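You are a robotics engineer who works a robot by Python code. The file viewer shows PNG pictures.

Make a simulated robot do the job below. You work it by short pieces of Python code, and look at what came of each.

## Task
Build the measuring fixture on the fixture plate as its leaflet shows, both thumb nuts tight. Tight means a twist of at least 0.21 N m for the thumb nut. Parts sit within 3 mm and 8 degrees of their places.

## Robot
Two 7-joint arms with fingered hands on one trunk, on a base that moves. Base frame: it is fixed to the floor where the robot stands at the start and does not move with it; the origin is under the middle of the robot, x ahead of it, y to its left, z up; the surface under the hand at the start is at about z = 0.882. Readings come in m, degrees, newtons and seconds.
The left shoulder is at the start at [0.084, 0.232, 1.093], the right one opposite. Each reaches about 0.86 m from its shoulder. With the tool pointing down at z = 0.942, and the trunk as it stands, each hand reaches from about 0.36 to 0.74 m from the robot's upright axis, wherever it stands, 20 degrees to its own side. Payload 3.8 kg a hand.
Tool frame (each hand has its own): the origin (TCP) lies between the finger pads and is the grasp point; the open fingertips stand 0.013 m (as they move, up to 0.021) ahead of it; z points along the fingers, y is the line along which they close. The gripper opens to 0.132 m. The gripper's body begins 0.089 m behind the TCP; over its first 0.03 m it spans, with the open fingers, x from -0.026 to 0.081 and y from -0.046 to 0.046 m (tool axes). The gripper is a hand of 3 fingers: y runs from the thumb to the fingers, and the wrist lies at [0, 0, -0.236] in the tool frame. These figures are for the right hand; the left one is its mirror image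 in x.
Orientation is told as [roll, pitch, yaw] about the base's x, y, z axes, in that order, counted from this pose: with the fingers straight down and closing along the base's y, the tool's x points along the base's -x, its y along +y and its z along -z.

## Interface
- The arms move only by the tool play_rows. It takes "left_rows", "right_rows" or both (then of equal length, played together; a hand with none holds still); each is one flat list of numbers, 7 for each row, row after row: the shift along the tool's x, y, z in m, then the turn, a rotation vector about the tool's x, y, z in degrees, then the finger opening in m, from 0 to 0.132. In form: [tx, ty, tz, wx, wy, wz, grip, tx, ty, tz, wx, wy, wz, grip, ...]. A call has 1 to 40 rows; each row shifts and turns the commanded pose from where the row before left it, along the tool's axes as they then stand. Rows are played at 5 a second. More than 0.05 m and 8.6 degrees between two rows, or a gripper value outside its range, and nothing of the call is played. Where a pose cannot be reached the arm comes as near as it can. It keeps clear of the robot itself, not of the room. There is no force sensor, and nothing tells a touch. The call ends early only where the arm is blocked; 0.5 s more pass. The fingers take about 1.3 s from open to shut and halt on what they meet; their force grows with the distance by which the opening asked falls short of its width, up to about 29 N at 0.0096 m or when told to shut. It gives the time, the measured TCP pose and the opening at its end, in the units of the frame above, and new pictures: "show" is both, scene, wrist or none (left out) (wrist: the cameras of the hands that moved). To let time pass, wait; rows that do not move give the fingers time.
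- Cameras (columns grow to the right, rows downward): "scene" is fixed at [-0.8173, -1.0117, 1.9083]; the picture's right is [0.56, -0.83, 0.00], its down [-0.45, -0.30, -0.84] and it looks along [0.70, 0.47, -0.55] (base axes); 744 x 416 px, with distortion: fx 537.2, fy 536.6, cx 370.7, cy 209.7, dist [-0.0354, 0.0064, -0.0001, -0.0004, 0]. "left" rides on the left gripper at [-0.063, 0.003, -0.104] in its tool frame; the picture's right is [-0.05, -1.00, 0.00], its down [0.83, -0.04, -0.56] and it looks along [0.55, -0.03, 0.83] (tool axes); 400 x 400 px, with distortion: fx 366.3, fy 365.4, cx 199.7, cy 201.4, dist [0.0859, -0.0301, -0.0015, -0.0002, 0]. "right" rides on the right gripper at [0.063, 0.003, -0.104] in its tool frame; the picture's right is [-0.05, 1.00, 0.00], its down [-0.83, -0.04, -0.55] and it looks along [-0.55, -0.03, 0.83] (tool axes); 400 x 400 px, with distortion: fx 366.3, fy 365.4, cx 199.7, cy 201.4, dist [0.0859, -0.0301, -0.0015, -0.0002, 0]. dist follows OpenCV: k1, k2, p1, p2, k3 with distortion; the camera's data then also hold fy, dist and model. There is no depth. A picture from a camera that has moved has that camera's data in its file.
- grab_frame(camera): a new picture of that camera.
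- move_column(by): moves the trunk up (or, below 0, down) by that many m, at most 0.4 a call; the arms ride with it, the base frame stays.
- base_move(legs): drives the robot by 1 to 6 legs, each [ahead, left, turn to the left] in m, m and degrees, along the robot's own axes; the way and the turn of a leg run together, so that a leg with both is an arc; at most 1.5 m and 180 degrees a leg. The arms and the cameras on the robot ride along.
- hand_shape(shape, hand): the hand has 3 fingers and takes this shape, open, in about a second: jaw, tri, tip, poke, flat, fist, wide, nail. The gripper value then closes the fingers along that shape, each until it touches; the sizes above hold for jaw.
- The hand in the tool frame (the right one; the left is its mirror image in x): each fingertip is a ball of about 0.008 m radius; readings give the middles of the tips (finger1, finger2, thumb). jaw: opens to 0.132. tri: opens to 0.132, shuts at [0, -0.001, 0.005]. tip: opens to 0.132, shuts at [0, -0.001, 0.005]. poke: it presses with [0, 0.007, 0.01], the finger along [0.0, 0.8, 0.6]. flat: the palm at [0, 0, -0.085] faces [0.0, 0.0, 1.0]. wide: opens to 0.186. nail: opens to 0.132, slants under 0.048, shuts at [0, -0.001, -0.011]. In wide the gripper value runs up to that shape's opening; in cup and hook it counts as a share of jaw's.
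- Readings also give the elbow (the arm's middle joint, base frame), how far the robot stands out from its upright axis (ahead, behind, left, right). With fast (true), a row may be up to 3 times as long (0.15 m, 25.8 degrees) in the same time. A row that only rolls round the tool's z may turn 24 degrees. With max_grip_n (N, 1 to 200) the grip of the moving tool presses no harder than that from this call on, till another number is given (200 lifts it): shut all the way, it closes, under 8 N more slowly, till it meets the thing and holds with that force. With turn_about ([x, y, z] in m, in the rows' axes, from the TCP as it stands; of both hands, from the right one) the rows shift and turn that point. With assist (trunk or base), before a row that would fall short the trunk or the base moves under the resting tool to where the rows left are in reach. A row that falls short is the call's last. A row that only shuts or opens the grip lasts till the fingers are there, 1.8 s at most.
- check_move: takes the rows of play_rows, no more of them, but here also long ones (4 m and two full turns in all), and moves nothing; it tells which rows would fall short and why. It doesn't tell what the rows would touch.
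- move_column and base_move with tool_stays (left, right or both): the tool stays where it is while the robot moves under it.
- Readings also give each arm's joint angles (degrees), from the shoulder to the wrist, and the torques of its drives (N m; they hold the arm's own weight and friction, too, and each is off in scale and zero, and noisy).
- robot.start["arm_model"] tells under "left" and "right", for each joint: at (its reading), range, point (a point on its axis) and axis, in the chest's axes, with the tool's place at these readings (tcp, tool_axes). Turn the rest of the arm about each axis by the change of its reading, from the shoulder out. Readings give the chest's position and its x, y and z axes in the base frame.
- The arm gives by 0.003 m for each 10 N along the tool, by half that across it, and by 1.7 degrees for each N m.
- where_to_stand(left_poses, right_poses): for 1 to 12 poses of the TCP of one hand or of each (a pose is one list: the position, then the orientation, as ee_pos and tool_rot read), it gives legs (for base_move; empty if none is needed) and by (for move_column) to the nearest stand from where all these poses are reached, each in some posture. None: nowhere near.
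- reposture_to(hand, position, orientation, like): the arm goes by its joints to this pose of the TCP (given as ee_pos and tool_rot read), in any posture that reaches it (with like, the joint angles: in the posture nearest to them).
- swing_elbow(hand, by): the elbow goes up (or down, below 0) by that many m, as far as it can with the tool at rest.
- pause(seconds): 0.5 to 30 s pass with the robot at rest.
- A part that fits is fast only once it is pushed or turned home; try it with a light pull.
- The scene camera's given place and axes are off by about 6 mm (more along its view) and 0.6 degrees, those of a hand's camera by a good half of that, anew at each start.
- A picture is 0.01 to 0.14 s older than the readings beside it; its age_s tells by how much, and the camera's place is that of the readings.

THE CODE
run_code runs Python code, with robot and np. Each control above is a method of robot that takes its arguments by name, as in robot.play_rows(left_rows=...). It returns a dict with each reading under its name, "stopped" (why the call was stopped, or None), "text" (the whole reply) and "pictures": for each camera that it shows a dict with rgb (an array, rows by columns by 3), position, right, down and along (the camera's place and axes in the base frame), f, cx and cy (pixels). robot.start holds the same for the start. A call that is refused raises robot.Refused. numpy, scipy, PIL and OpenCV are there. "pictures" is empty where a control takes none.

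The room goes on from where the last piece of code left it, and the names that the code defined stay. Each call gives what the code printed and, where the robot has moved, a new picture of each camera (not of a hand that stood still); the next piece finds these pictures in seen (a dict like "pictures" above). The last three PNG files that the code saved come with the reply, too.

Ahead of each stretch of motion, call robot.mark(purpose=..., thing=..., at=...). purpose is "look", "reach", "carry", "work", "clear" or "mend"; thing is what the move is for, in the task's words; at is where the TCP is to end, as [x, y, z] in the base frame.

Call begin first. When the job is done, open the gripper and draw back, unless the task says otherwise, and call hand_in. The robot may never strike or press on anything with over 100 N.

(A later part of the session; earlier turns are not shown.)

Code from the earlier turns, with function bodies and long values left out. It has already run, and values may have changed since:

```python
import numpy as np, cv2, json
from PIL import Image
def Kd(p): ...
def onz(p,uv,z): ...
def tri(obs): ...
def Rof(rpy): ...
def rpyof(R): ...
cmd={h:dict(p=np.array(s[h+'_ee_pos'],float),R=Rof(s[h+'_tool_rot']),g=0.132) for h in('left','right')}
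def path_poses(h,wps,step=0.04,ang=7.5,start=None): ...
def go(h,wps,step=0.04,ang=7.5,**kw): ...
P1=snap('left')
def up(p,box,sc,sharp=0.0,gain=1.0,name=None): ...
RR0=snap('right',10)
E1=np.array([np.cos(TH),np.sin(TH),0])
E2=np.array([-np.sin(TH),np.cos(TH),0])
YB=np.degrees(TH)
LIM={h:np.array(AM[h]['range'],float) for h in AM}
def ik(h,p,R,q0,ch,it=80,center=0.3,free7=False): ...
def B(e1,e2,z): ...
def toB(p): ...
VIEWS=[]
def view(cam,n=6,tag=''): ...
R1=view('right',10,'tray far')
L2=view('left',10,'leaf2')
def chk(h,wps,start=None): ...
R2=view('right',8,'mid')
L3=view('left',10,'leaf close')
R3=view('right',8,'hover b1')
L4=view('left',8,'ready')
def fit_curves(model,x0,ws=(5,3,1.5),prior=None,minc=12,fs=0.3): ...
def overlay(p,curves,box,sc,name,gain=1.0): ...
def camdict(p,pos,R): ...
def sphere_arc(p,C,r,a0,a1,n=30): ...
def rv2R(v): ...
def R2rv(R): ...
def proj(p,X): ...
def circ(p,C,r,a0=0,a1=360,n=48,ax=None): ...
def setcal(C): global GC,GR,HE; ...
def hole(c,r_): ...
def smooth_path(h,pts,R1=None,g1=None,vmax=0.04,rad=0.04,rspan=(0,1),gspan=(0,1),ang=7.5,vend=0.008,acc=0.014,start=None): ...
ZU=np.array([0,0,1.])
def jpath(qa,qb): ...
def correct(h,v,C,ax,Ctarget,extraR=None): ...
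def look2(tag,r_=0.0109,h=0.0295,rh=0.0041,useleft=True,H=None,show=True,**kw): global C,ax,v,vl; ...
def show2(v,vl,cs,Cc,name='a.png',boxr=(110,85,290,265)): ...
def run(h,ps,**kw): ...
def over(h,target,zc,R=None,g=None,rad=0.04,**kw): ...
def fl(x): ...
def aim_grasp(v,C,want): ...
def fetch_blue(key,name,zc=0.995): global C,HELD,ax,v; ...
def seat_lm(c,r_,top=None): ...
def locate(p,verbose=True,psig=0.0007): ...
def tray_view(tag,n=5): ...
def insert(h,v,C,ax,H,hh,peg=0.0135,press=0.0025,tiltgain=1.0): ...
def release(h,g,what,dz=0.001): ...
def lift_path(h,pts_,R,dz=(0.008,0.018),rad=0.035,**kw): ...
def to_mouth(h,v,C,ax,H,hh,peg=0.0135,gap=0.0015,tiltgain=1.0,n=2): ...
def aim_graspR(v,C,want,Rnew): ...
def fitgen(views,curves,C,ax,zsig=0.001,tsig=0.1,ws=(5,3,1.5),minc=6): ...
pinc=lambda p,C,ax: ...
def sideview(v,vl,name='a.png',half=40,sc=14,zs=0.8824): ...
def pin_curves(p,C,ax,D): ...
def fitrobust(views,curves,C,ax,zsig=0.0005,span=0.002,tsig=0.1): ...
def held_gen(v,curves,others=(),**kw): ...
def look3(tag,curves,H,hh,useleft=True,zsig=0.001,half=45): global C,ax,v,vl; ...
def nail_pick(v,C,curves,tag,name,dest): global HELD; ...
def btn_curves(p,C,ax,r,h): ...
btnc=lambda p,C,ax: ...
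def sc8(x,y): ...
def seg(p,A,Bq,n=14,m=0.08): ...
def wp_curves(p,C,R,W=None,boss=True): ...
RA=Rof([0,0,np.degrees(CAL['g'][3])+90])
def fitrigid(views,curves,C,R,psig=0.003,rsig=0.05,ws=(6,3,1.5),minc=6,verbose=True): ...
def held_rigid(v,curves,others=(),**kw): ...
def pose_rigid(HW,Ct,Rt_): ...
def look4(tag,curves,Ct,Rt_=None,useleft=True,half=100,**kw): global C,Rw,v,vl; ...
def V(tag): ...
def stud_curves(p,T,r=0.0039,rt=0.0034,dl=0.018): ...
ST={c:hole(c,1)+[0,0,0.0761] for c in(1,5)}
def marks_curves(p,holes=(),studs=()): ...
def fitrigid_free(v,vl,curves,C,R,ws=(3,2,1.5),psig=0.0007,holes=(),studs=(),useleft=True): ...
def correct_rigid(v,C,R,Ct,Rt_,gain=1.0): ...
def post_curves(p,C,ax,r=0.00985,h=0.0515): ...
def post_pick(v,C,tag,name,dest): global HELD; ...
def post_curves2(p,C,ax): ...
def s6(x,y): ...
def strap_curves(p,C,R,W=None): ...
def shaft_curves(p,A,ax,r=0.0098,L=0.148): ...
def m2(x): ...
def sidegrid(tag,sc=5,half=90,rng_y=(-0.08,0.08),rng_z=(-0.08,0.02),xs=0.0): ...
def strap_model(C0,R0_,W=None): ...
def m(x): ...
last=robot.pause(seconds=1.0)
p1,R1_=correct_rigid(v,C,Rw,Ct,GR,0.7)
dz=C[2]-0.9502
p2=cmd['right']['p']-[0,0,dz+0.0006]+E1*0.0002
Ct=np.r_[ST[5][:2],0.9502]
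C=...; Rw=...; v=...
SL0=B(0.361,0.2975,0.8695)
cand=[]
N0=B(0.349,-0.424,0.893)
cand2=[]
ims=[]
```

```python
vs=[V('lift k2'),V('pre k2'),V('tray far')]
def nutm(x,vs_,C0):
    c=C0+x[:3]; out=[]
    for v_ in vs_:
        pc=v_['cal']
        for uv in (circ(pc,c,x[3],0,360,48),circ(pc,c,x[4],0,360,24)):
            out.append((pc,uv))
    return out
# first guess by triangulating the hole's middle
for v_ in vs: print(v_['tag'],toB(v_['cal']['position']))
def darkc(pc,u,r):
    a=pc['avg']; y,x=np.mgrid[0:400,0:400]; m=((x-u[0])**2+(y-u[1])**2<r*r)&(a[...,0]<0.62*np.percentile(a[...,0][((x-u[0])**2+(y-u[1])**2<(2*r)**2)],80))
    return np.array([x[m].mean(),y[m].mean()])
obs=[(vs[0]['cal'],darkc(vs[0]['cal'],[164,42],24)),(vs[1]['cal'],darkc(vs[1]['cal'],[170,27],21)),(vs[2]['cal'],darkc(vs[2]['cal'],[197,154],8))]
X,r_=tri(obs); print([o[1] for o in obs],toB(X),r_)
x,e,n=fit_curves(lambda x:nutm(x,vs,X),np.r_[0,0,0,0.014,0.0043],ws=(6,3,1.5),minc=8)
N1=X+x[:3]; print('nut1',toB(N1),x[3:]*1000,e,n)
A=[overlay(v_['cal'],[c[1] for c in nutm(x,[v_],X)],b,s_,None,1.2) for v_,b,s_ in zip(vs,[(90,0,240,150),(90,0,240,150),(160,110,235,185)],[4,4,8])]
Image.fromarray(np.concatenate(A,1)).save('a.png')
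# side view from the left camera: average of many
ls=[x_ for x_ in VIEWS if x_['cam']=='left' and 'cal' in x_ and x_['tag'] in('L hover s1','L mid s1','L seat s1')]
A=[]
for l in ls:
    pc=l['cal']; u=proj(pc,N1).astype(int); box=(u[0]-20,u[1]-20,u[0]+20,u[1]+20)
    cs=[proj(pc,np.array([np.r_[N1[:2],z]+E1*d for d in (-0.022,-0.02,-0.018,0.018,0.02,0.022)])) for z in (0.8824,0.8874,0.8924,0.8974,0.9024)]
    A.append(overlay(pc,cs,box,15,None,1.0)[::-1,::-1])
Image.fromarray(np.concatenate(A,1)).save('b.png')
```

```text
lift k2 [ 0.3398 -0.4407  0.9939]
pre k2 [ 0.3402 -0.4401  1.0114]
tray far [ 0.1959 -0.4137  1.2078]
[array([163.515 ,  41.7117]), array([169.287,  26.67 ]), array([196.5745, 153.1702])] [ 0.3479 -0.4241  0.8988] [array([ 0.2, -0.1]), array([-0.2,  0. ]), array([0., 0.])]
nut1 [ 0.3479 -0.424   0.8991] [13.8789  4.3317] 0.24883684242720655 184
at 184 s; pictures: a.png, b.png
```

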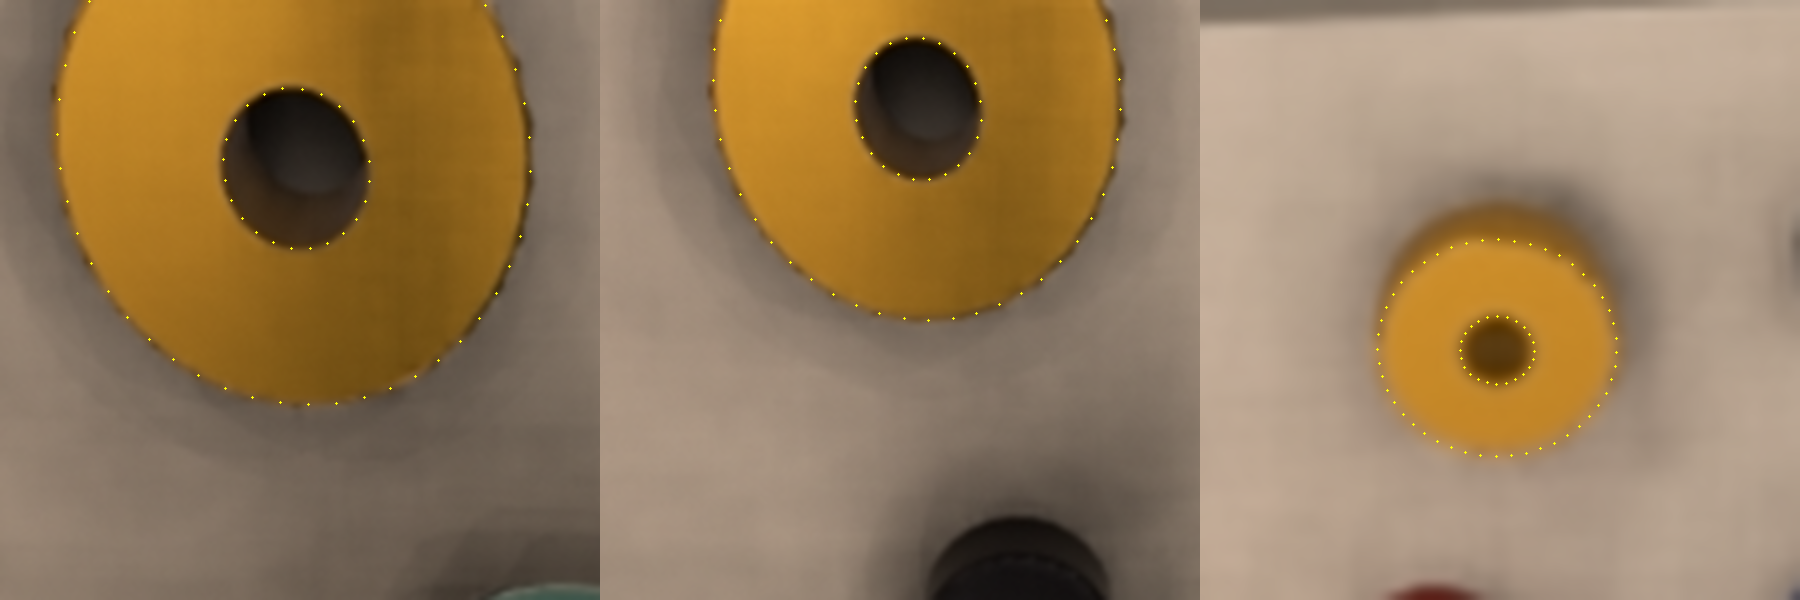

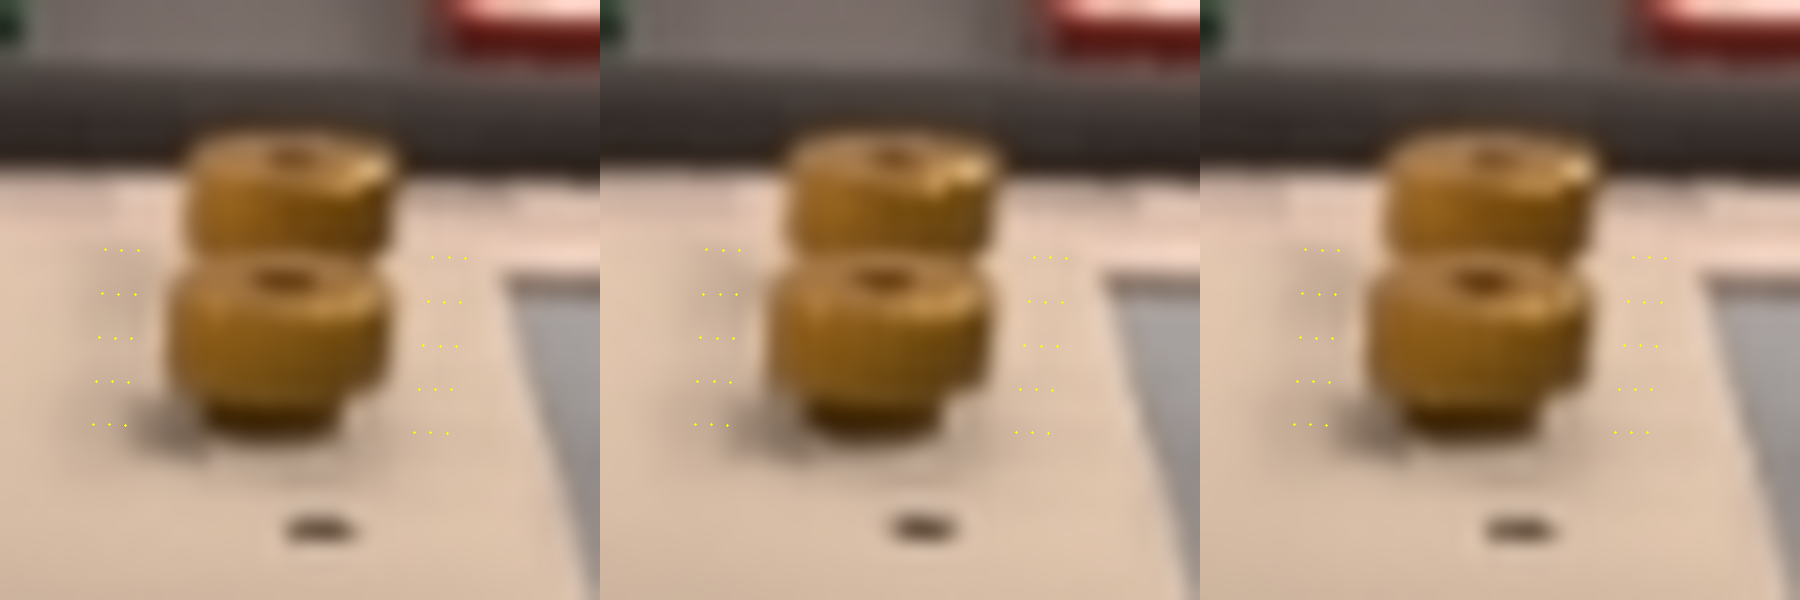

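```python
vv=V('hover wp'); pc=vv['cal']
c0=onz(pc,[310-60+240/4-0.4,340-60+392/4-0.4],0.870); print(toB(c0))
u=np.clip(proj(pc,SL0).astype(int),60,340); o_=np.array([u[0]-60,u[1]-60])
cor=[onz(pc,o_+(np.array(q)+.5)/4-.5,0.870) for q in [(67,393),(409,340),(417,392),(81,442),(240,392)]]
print([toB(c) for c in cor])
c0=cor[4]; d=(cor[0]+cor[3]-cor[1]-cor[2]); ang=np.arctan2(d@E2,d@E1); print(np.degrees(ang))
R0s=rv2R(ZU*(ang-np.pi/2))@GR
CL,RL,cs=fitrigid([vv],strap_model(c0,R0s),c0,R0s,psig=[0.004,0.004,0.0001],rsig=[0.0005,0.0005,0.05],ws=(3,1.5))
overlay(pc,[c[1] for c in cs],(o_[0],o_[1],o_[0]+120,o_[1]+120),8,'a.png',1.3)
vs=[V('lift r2'),V('tray far')]
X=B(0.345,-0.492,0.8988); X=onz(vs[1]['cal'],darkc(vs[1]['cal'],proj(vs[1]['cal'],X),8),0.8988)
x,e,n=fit_curves(lambda x:nutm(np.r_[x,0.0139,0.0043],vs,X),np.zeros(3),ws=(4,2,1.5),minc=8); N2=X+x; print('nut2',toB(N2),e,n)
yl=np.degrees(np.arctan2(RL[:,1]@E2,RL[:,1]@E1)); print('long axis',yl)
for dy in (0,180):
    Rg=Rof([0,0,YB+yl+dy]); 
    rv=R2rv(cmd['left']['R'].T@Rg)
    print(dy,np.degrees(rv),chk('left',[(CL+[0,0,0.08],Rg,0.033),(CL+[0,0,0.002],Rg,0.033),(CL+[0,0,0.11],Rg,0.0),(ST[1]+[0,0,0.03],RA,0),(ST[1]+[0,0,-0.012],RA,0)]))
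print(LIM['left'])
```

```text
[0.3617 0.2965 0.87  ]
[array([0.4042, 0.2936, 0.87  ]), array([0.3236, 0.2781, 0.87  ]), array([0.3184, 0.2996, 0.87  ]), array([0.3999, 0.315 , 0.87  ]), array([0.3617, 0.2965, 0.87  ])]
10.793591018130057
ref [0.361  0.299  0.8687] rot about e1,e2,z [  0.     0.01 -79.45] fit 0.23 118
nut2 [ 0.3437 -0.4908  0.899 ] 0.30309586452851445 134
long axis 10.549667058669959
0 [-13.9558 -16.7444  78.7456] every row is in reach
180 [ 17.5864 -14.6576 -99.2312] every row is in reach
[[ -66.  170.]
 [ -23.  147.]
 [-147.  147.]
 [   2.  144.]
 [-164.  164.]
 [-115.  115.]
 [-172.  172.]]
at 184 s; pictures: scene, a.png
```

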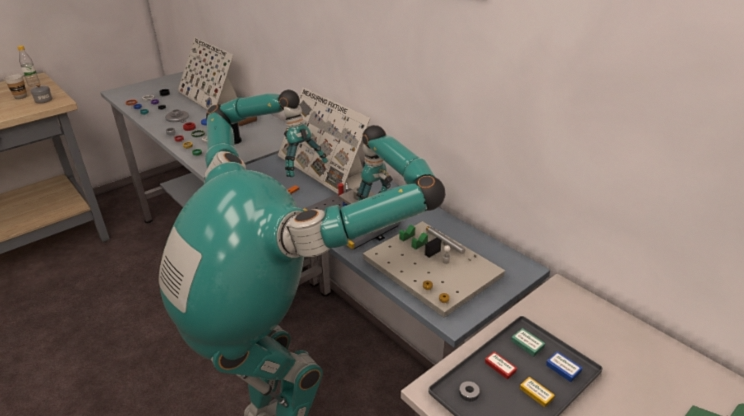

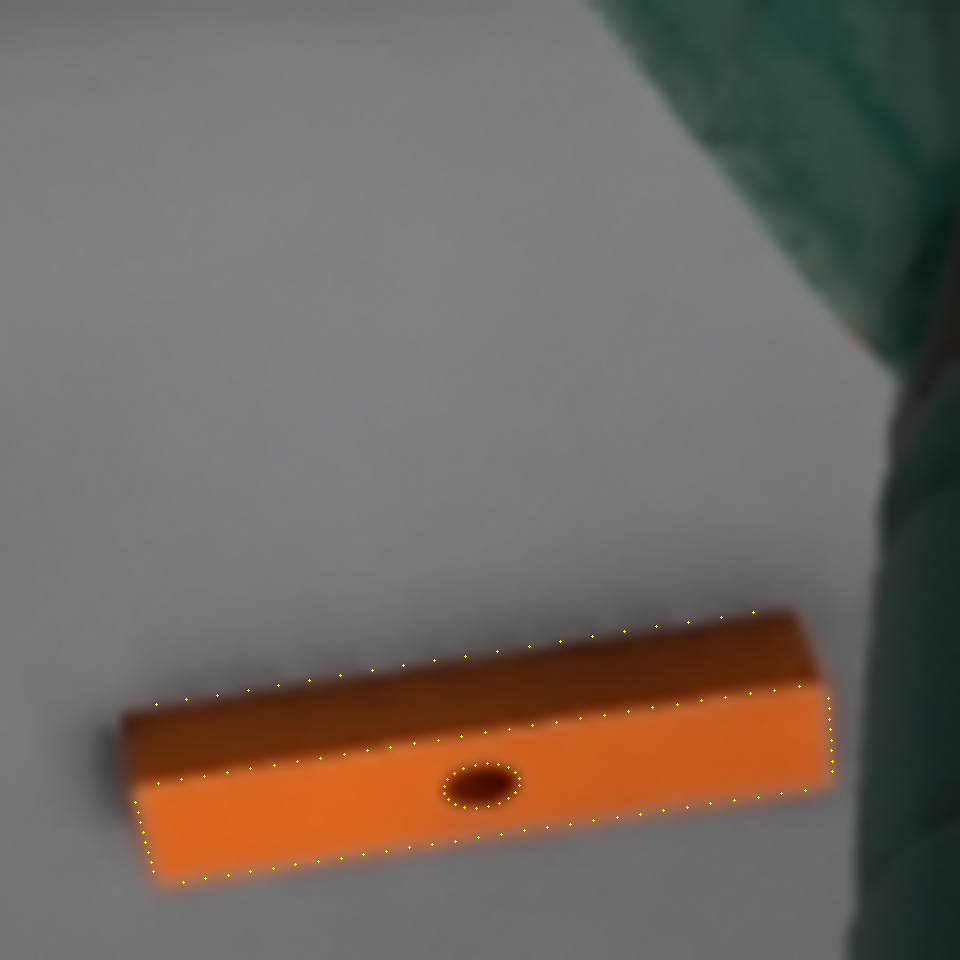

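```python
ch=(np.array(last['chest position']),np.array(last['chest axes']).T)
CL=B(0.3613,0.2978,0.870)
for dy in (0,180):
    q=np.array(last['left_joint angles'],float); Rg=Rof([0,0,YB+10.6+dy])
    for p_,R_,g_ in path_poses('left',[(CL+[0,0,0.02],Rg,0.033)]): q,e,mg,el=ik('left',p_,R_,q,ch,center=0.05)
    print(dy,np.round(q),round(e,4),round(mg),np.round(toB(el),3))
print(HE['left'][0],HE['right'][0])
```

```text
0 [ 79. 101. -40. 141. -75.  87. -15.] 0.0 3 [0.205 0.553 1.133]
180 [ 77. 101. -37. 141. -75.  88. 165.] 0.0 3 [0.206 0.553 1.13 ]
[-0.0618  0.0047 -0.0986] [ 0.0617  0.0058 -0.0988]
at 184 s; pictures: none, as the robot has not moved
```

```python
RGL=Rof([0,0,YB+10.6])
robot.mark(purpose='reach',thing='strap',at=fl(CL+[0,0,0.003]))
ps=smooth_path('left',[CL+[0,0,0.085],CL+[0,0,0.023]],RGL,0.034,rad=0.05,rspan=(0,0.9),gspan=(0.0,0.8))
print(len(ps))
run('left',ps)
vl=locate(view('left',6,'pre s2')); print(vl['tips'].tolist())
R0s=rv2R(ZU*np.radians(10.6-90))@GR
C,Rw,cs=fitrigid([vl],strap_model(CL,R0s),CL,R0s,psig=[0.004,0.004,0.002],rsig=[0.0005,0.0005,0.05],ws=(10,5,3,1.5))
tp,tR=vl['tool']; print('in tool',np.round(tR.T@(C-tp)*1000,1))
tipc=[sphere_arc(vl['cal'],tp+tR@t,0.008,0,360,30) for t in vl['tips']]
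overlay(vl['cal'],[c[1] for c in cs]+tipc,(0,0,400,400),2.5,'a.png',1.1);
```

```text
13
left t 186.7 pos [0.4282, 0.187, 0.8943] rot [0.0, 0.1, -5.2] err mm [-0.1 -2.1  1.3] deg [ 0.   0.1 -0.1] open 0.0329 
   q [67.6, 97.3, -25.7, 139.7, -75.7, 92.2, -14.4] tq [4.05, 10.4, 5.13, -0.27, -0.33, 0.11, -0.08]
pre s2 marks 0 rms None tool [0.3616 0.2959 0.894 ] true-read [0. 0. 0.] true-cmd [ 0.25 -1.87  0.98] [ 0.01  0.06 -0.12] sd [0.7 0.7 0.7]
[[-0.0122, 0.0254, 0.0052], [0.0122, 0.0254, 0.0056], [-0.0005, -0.0254, 0.0043]]
ref [0.3598 0.2971 0.8701] rot about e1,e2,z [ -0.     0.   -79.55] fit 0.11 98
in tool [ 1.4  1.5 23.9]
at 187 s; pictures: scene, left, a.png
```

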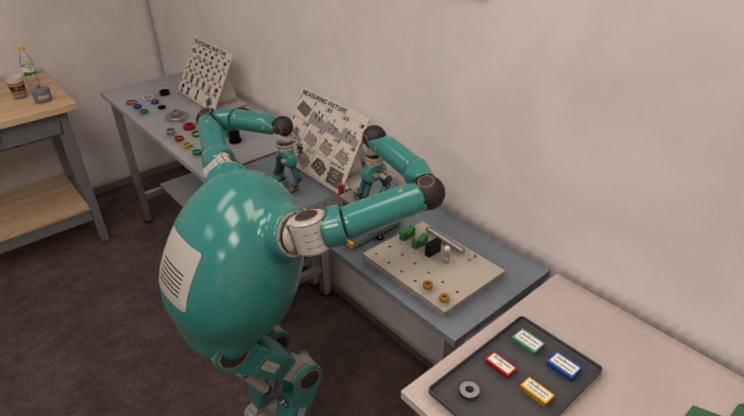

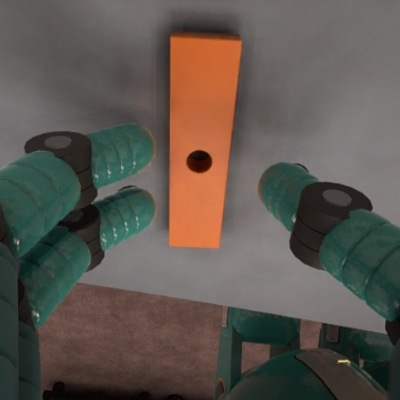

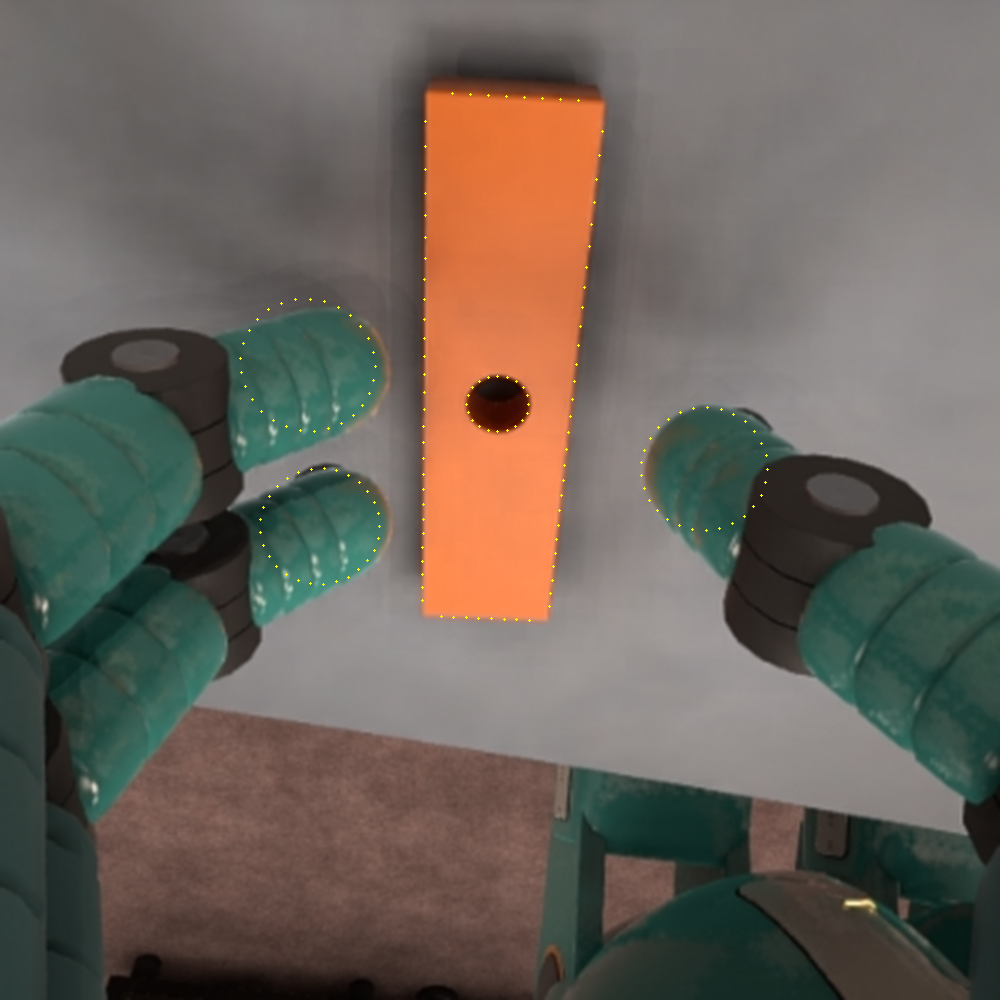

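```python
RWL=rv2R(ZU*np.radians(0.0))@RGL@rv2R(np.radians([-1.0,0,0]))
pg=aim_graspR(vl,C,[0.0,-0.0016,0.0024],RWL); print(toB(pg))
go('left',[(pg+[0,0,0.012],RWL,0.034,1),(pg+[0,0,0.004],RWL,0.034,1),(pg,RWL,0.034,1),(None,None,0.034,1),(None,None,0.0,1),(None,None,0.0,1)],max_grip_n=7)
print('tips',last['left_fingertips'])
vl=locate(view('left',6,'grip s2'))
C,Rw,cs=fitrigid([vl],strap_model(C,Rw),C,Rw,psig=[0.004,0.004,0.002],rsig=[0.02,0.02,0.05])
tp,tR=vl['tool']; print('in tool',np.round(tR.T@(C-tp)*1000,1))
HW=dict(C=tR.T@(C-tp),R=tR.T@Rw)
a=overlay(vl['cal'],[c[1] for c in cs],(0,0,400,400),2.2,None,1.1)
if HW['C'][2]<0.0062:
    robot.mark(purpose='carry',thing='strap',at=fl(np.r_[ST[1][:2],0.955]))
    p0=cmd['left']['p'].copy()
    go('left',[(p0+[0,0,0.007],None,None,1),(p0+[0,0,0.014],None,None,1)])
    vl=locate(view('left',6,'lift s2')); tp,tR=vl['tool']; print(vl['tips'].tolist())
    C,Rw,cs=held_rigid(vl,strap_model(tp+tR@HW['C'],tR@HW['R']),psig=0.002,rsig=0.1)
    a=np.concatenate([a,overlay(vl['cal'],[c[1] for c in cs],(0,0,400,400),2.2,None,1.1)],1)
Image.fromarray(a).save('a.png')
```

```text
[0.3593 0.3005 0.8716]
left t 188.5 pos [0.4286, 0.1888, 0.8746] rot [0.6, -0.2, -5.1] err mm [ 1.5 -3.5  3. ] deg [-0.4 -0.2 -0. ] open 0.0168 
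   q [65.4, 96.4, -27.2, 140.7, -79.4, 90.9, -13.7] tq [2.07, 11.07, 2.58, -0.16, -0.48, 0.97, -0.12]
tips [[-0.0123, 0.0153, 0.0063], [0.0119, 0.0159, 0.006], [-0.0006, -0.0215, 0.0059]]
grip s2 marks 0 rms None tool [0.3613 0.2982 0.8755] true-read [0. 0. 0.] true-cmd [ 1.97 -2.34  3.9 ] [-0.36 -0.28 -0.1 ] sd [0.7 0.7 0.7]
ref [0.3616 0.2954 0.8695] rot about e1,e2,z [  0.23   0.48 -79.78] fit 0.13 94
in tool [ 0.2 -2.9  6. ]
left t 189.4 pos [0.4285, 0.19, 0.8857] rot [1.1, -0.1, -5.1] err mm [ 1.4 -2.3  0.1] deg [ 0.1 -0.1 -0. ] open 0.0176 
   q [67.1, 96.4, -26.4, 140.3, -77.4, 92.9, -13.5] tq [5.17, 10.15, 4.67, -0.58, -0.34, 0.25, -0.07]
lift s2 marks 0 rms None tool [0.3604 0.2992 0.8859] true-read [0. 0. 0.] true-cmd [ 1.13 -1.33  0.36] [ 0.12 -0.05 -0.04] sd [0.7 0.7 0.7]
[[-0.0117, 0.0159, 0.0046], [0.0118, 0.0151, 0.0058], [-0.0004, -0.0205, 0.0046]]
ref [0.3606 0.2964 0.8801] rot about e1,e2,z [  0.55   1.13 -79.68] fit 0.17 86
in tool [ 0.4 -2.9  5.8]
at 189 s; pictures: scene, left, a.png
```

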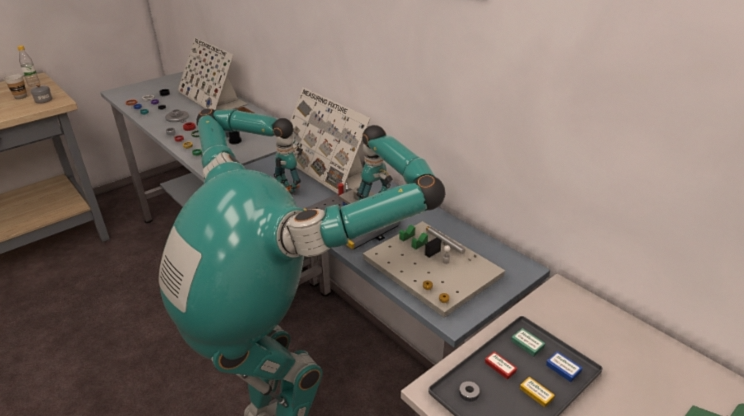

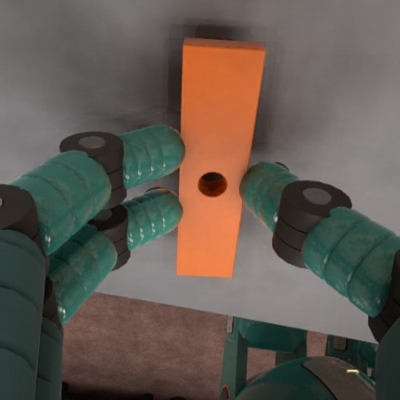

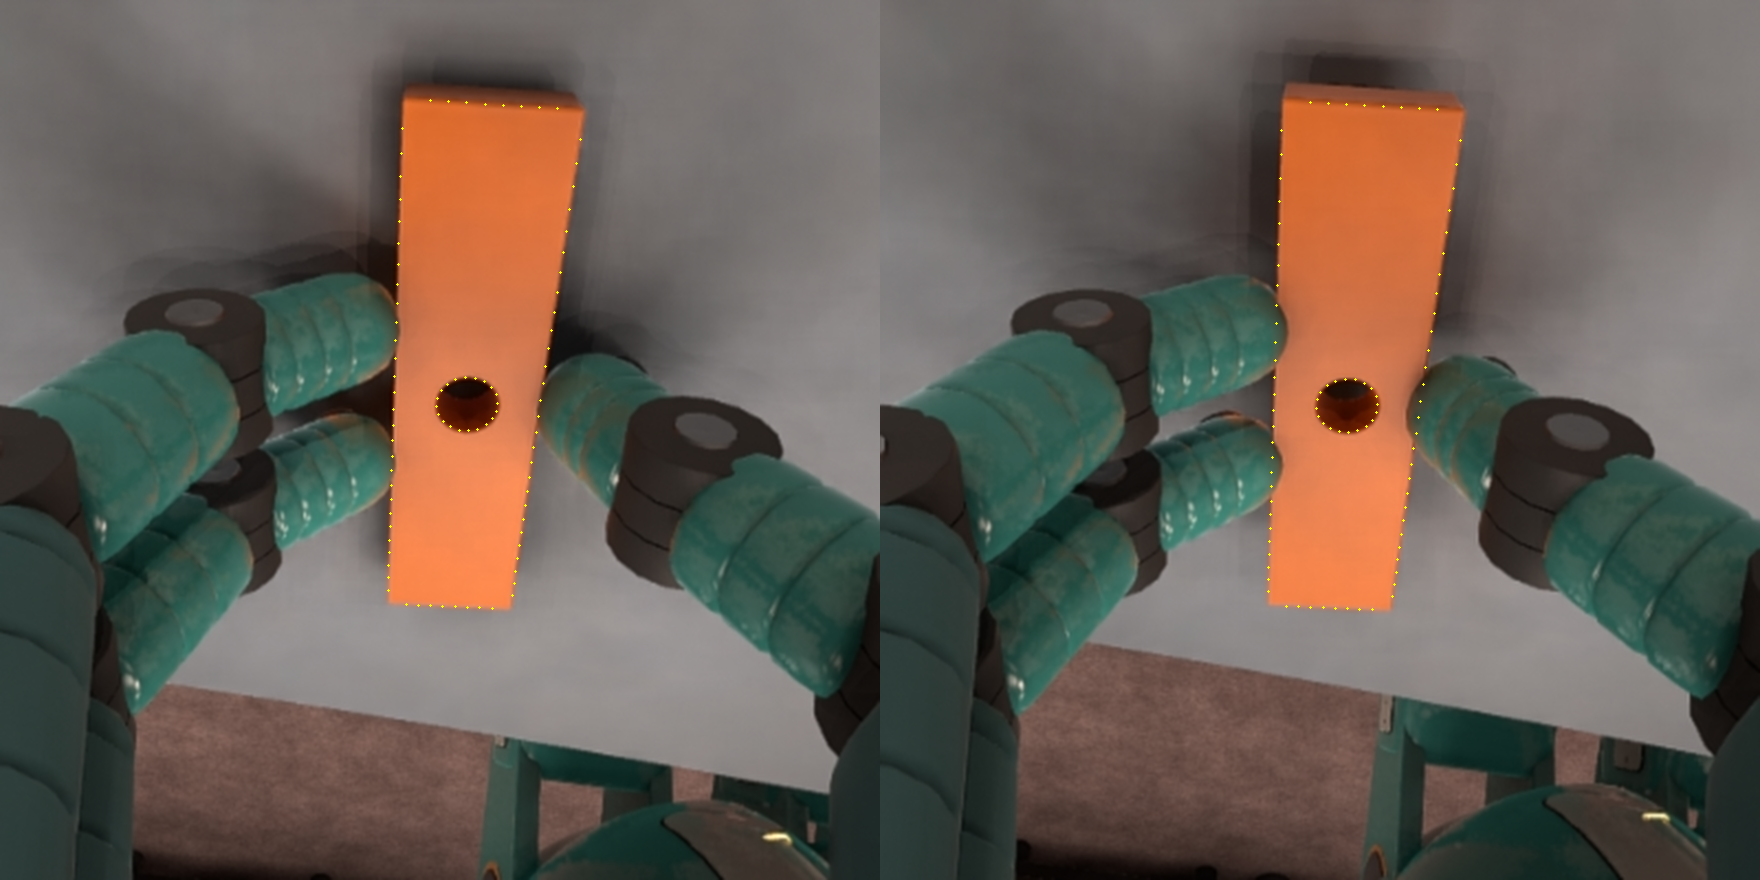

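```python
Ct=np.r_[ST[1][:2],0.9643+0.005+0.010]
pt,Rt=pose_rigid(HW,Ct,GR); pt=pt-B(0.0,-0.0018,0.0003)
print(toB(pt),rpyof(Rt))
ps=over('left',pt,0.995,Rt,None,rad=0.06,vmax=0.032,acc=0.009,rspan=(0.1,0.88))
run('left',ps)
def lookL(tag,Ct,Rt_,useright=True,psig=0.002,rsig=0.05):
    global vl,v,C,Rw
    vl=locate(view('left',6,tag)); v=locate(view('right',5,'R '+tag)); tp,tR=vl['tool']
    C,Rw,cs=held_rigid(vl,strap_model(Ct,Rt_),others=[v] if useright else [],psig=psig,rsig=rsig)
    print('err mm',np.round(toB(C-Ct)*1000,2))
    a=overlay(vl['cal'],[c[1] for c in cs if c[0] is vl['cal']],(0,0,400,400),2.2,None,1.1)
    b=overlay(v['cal'],[c[1] for c in cs if c[0] is v['cal']],(0,0,400,400),2.2,None,1.3)
    Image.fromarray(np.concatenate([a,b],1)).save('a.png')
lookL('hover s2',Ct,GR,False)
```

```text
[0.4569 0.0782 0.9848] [-0.0154 -0.3463 74.5794]
left t 193.0 pos [0.4624, -0.0506, 0.9854] rot [0.3, -0.3, 74.6] err mm [ 1.4 -2.5  0.6] deg [0.  0.3 0. ] open 0.0176 
   q [124.9, 54.3, -67.2, 108.0, -71.6, 99.1, 84.4] tq [12.36, 5.12, 6.83, -0.71, -0.34, 0.13, -0.15]
hover s2 marks 7 rms 0.42 tool [0.4569 0.0757 0.9859] true-read [-1.3 -0.9 -0.1] true-cmd [-0.06 -2.51  1.11] [0.07 0.18 0.  ] sd [0.12 0.08 0.1 ]
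R hover s2 marks 7 rms 1.32 tool [ 0.4581 -0.0682  0.955 ] true-read [-0.5  1.   0.1] true-cmd [-1.78 -1.22  0.06] [ 0.17 -0.09  0.14] sd [0.13 0.04 0.08]
ref [0.4597 0.0759 0.9803] rot about e1,e2,z [0.24 0.53 0.05] fit 0.13 87
in tool [-0.2 -2.8  5.6]
err mm [-0.1  -0.16  0.97]
at 193 s; pictures: scene, left, a.png
```

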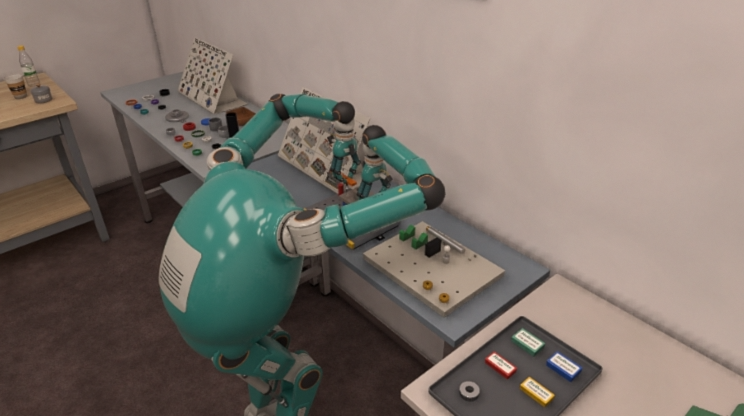

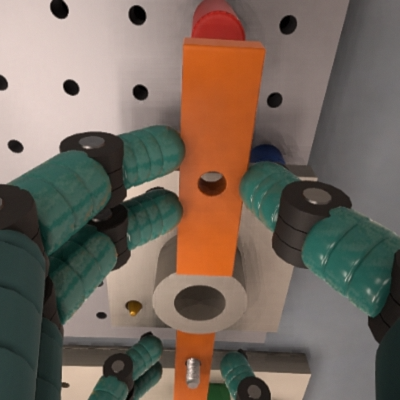

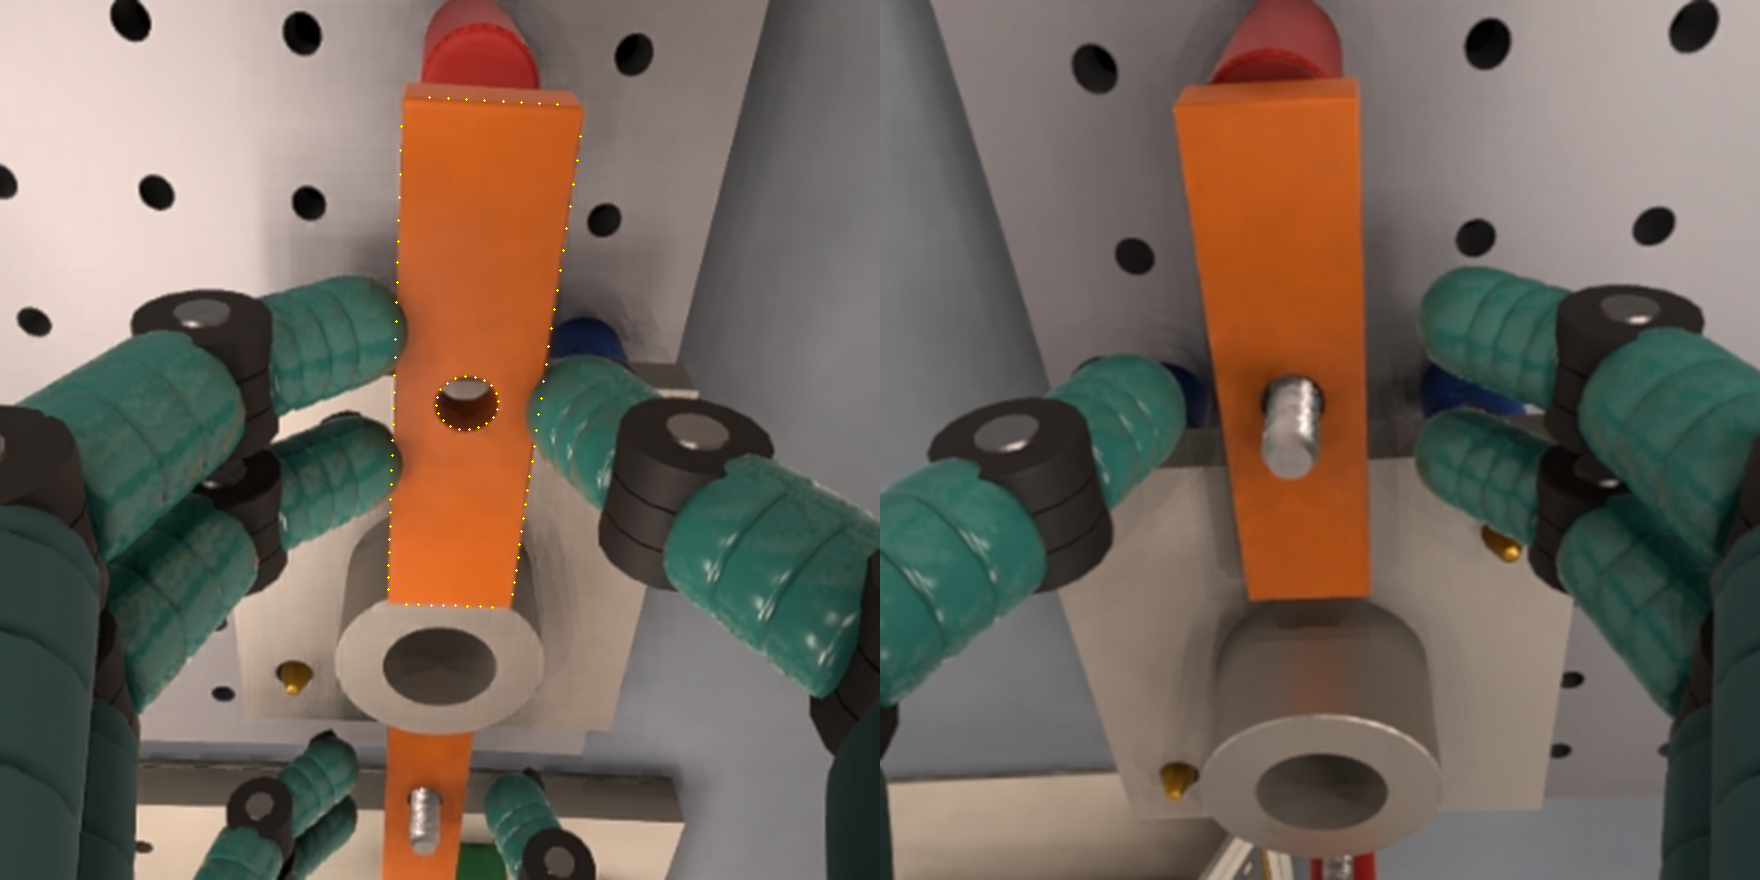

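```python
Ct=np.r_[ST[1][:2],0.9643+0.001]
p1,R1_=correct_rigid(vl,C,Rw,Ct,GR,0.5)
go('left',[(p1+[0,0,0.0115],R1_,None,1),(p1+[0,0,0.008],None,None,1),(p1+[0,0,0.004],None,None,1),(p1,None,None,1)])
lookL('mid s2',Ct,GR,False)
```

```text
left t 194.1 pos [0.462, -0.0503, 0.9711] rot [-0.3, 0.0, 74.5] err mm [ 0.8 -2.3  1.3] deg [-0.2  0.  -0.1] open 0.0176 
   q [123.2, 54.6, -67.7, 109.7, -73.5, 97.4, 84.8] tq [12.87, 4.48, 6.23, -0.9, -0.26, 0.13, -0.15]
mid s2 marks 6 rms 0.44 tool [0.457  0.0764 0.9702] true-read [-1.  -0.3 -0.4] true-cmd [ 0.07 -1.97  0.4 ] [-0.21 -0.02  0.02] sd [0.12 0.08 0.08]
R mid s2 marks 7 rms 1.4 tool [ 0.458  -0.0683  0.9546] true-read [-0.5  1.1  0.1] true-cmd [-1.86 -1.32 -0.35] [ 0.17 -0.07  0.13] sd [0.12 0.04 0.08]
ref [0.4599 0.0761 0.9641] rot about e1,e2,z [-0.37 -0.12  0.  ] fit 0.14 86
in tool [ 0.3 -2.8  6.1]
err mm [ 0.17  0.03 -1.23]
at 194 s; pictures: scene, left, a.png
```

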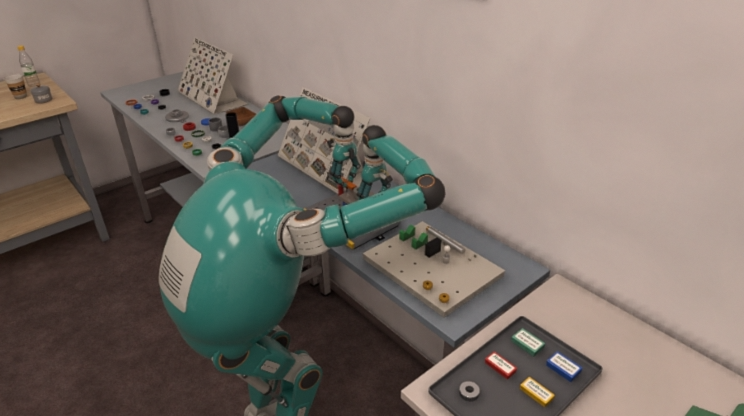

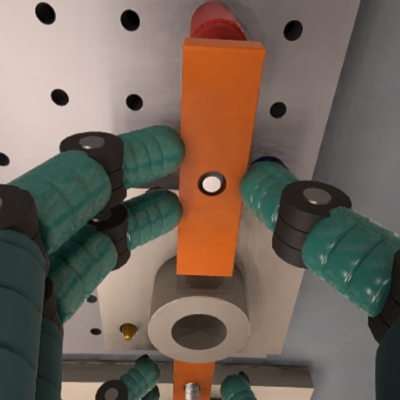

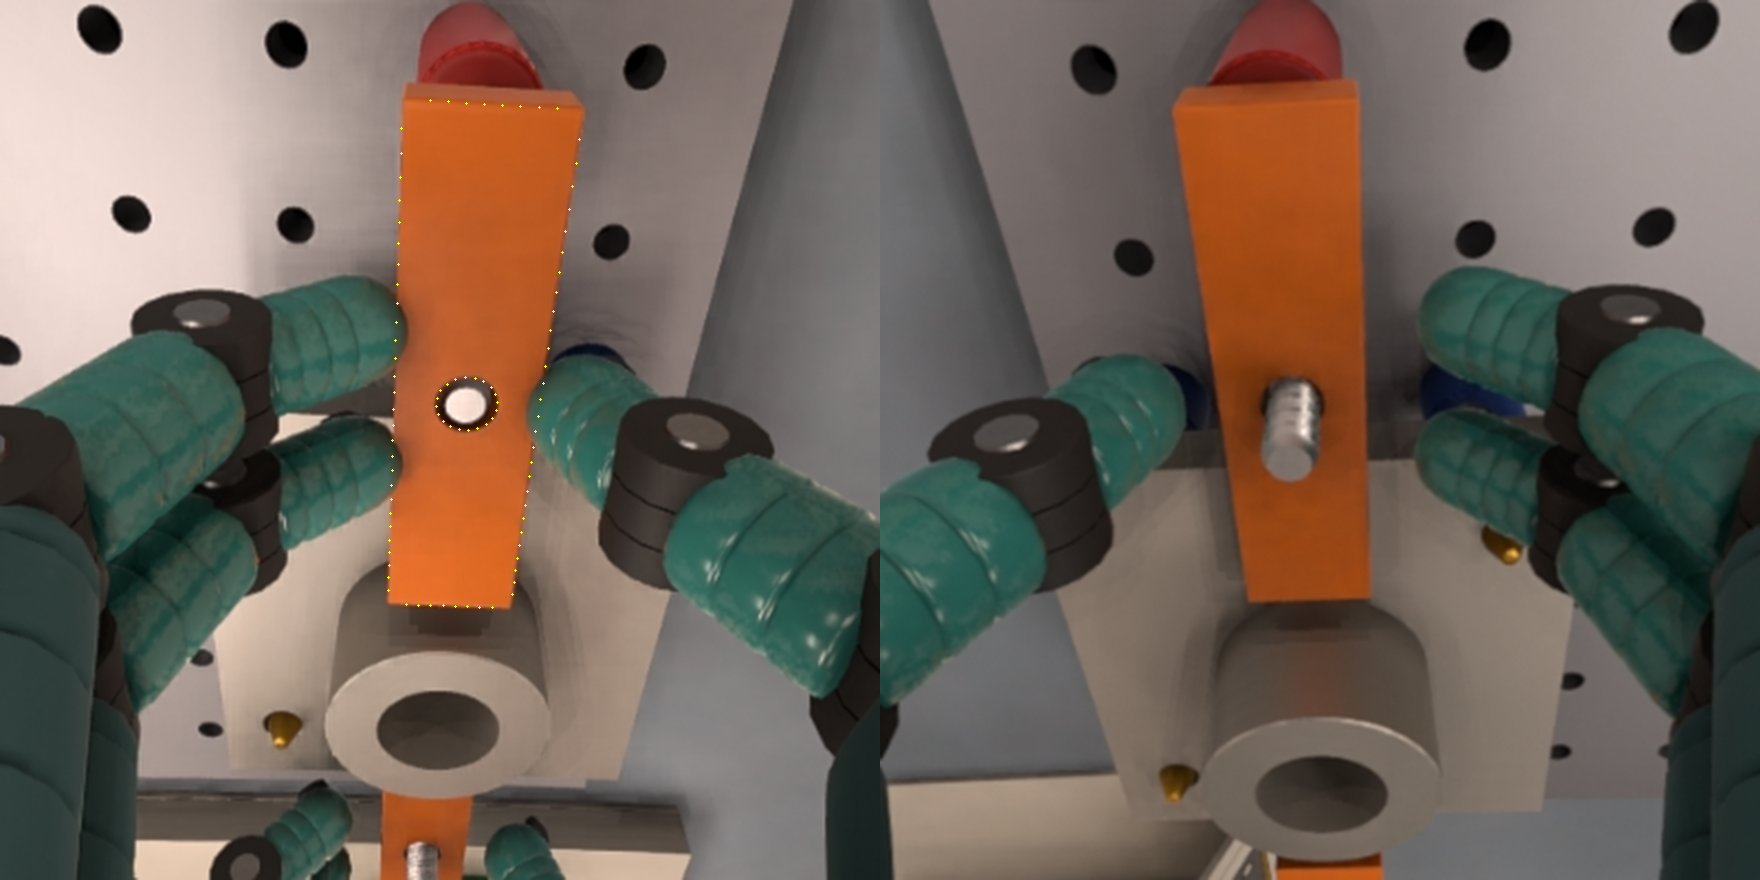

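```python
dz=C[2]-0.9502
p2=cmd['left']['p']-[0,0,dz+0.0009]
go('left',[(p2+[0,0,0.008],None,None,1),(p2+[0,0,0.003],None,None,1),(p2,None,None,1)])
Ct=np.r_[ST[1][:2],0.9502]
vl=locate(view('left',6,'seat s2'))
C,Rw,cs=fitrigid([vl],strap_model(Ct,GR),Ct,GR,psig=0.002,rsig=[0.02,0.02,0.1],ws=(3,2,1.5))
if abs(C[2]-0.9502)<0.0012:
    release('left',0.036,'strap',dz=0.0005)
    vl=locate(view('left',5,'rel s2'))
    C,Rw,cs=fitrigid([vl],strap_model(Ct,GR),Ct,GR,psig=0.002,rsig=[0.01,0.01,0.1],ws=(3,2,1.5))
overlay(vl['cal'],[c[1] for c in cs],(0,0,400,400),2.5,'a.png',1.1)
ch=(np.array(last['chest position']),np.array(last['chest axes']).T)
for pos,yw,tl in [((0.375,0.235,0.99),12,20),((0.385,0.24,0.99),10,20),((0.398,0.219,0.991),0,20)]:
    q=np.array(last['left_joint angles'],float); Rg=Rof([0,tl,YB+90+yw])
    for p_,R_,g_ in path_poses('left',[(B(*pos),Rg,0.033)]): q,e,mg,el=ik('left',p_,R_,q,ch,center=0.1)
    cp_=B(*pos)+Rg@HE['left'][0]; pc=camdict(vl['cal'],cp_,Rg@HE['left'][1])
    print(pos,np.round(q),round(e,4),round(mg),np.round(toB(el),3),'cam',toB(cp_),[np.round(proj(pc,X)) for X in (ST[1],ST[5],hole(0,3.5),hole(6,4))],chk('left',[(B(*pos),Rg,0.1)]))
```

```text
left t 195.0 pos [0.4626, -0.0504, 0.957] rot [-0.3, 0.0, 74.5] err mm [ 1.4 -2.4  2. ] deg [-0.2  0.  -0.1] open 0.0176 
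   q [121.7, 54.5, -68.4, 110.7, -75.0, 96.2, 85.1] tq [12.64, 4.83, 5.83, -0.37, -0.33, 0.11, -0.08]
seat s2 marks 8 rms 1.46 tool [0.4571 0.0765 0.956 ] true-read [-1.6 -0.8 -0.4] true-cmd [ 0.14 -1.92  0.94] [-0.17 -0.14  0.09] sd [0.1  0.07 0.07]
ref [0.46   0.0762 0.9496] rot about e1,e2,z [-0.57 -0.4   0.02] fit 0.17 84
left t 196.5 pos [0.4626, -0.0504, 0.9569] rot [-0.3, 0.0, 74.5] err mm [ 1.4 -2.4  1.4] deg [-0.2  0.  -0.1] open 0.035 
   q [121.7, 54.5, -68.4, 110.7, -75.0, 96.2, 85.1] tq [12.18, 4.67, 5.86, -0.47, -0.24, 0.2, -0.08]
rel s2 marks 7 rms 1.65 tool [0.4571 0.0765 0.9558] true-read [-1.6 -0.7 -0.5] true-cmd [ 0.16 -1.9   0.29] [-0.19 -0.16  0.09] sd [0.11 0.07 0.07]
ref [0.4601 0.0761 0.9493] rot about e1,e2,z [0.09 0.01 0.12] fit 0.13 97
(0.375, 0.235, 0.99) [113. 108. -61. 136. -55.  76.  69.] 0.0 8 [0.179 0.55  1.173] cam [0.3513 0.3238 1.0615] [array([257., 311.]), array([205., 358.]), array([154., 180.]), array([109., 290.])] every row is in reach
(0.385, 0.24, 0.99) [114. 107. -63. 133. -55.  77.  65.] 0.0 11 [0.184 0.549 1.172] cam [0.3644 0.3296 1.0615] [array([251., 311.]), array([205., 359.]), array([145., 184.]), array([111., 292.])] every row is in reach
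(0.398, 0.219, 0.991) [115. 100. -64. 129. -55.  79.  58.] 0.0 15 [0.223 0.538 1.169] cam [0.3933 0.3108 1.0625] [array([283., 294.]), array([249., 352.]), array([157., 169.]), array([149., 289.])] every row is in reach
at 197 s; pictures: scene, left, a.png
```

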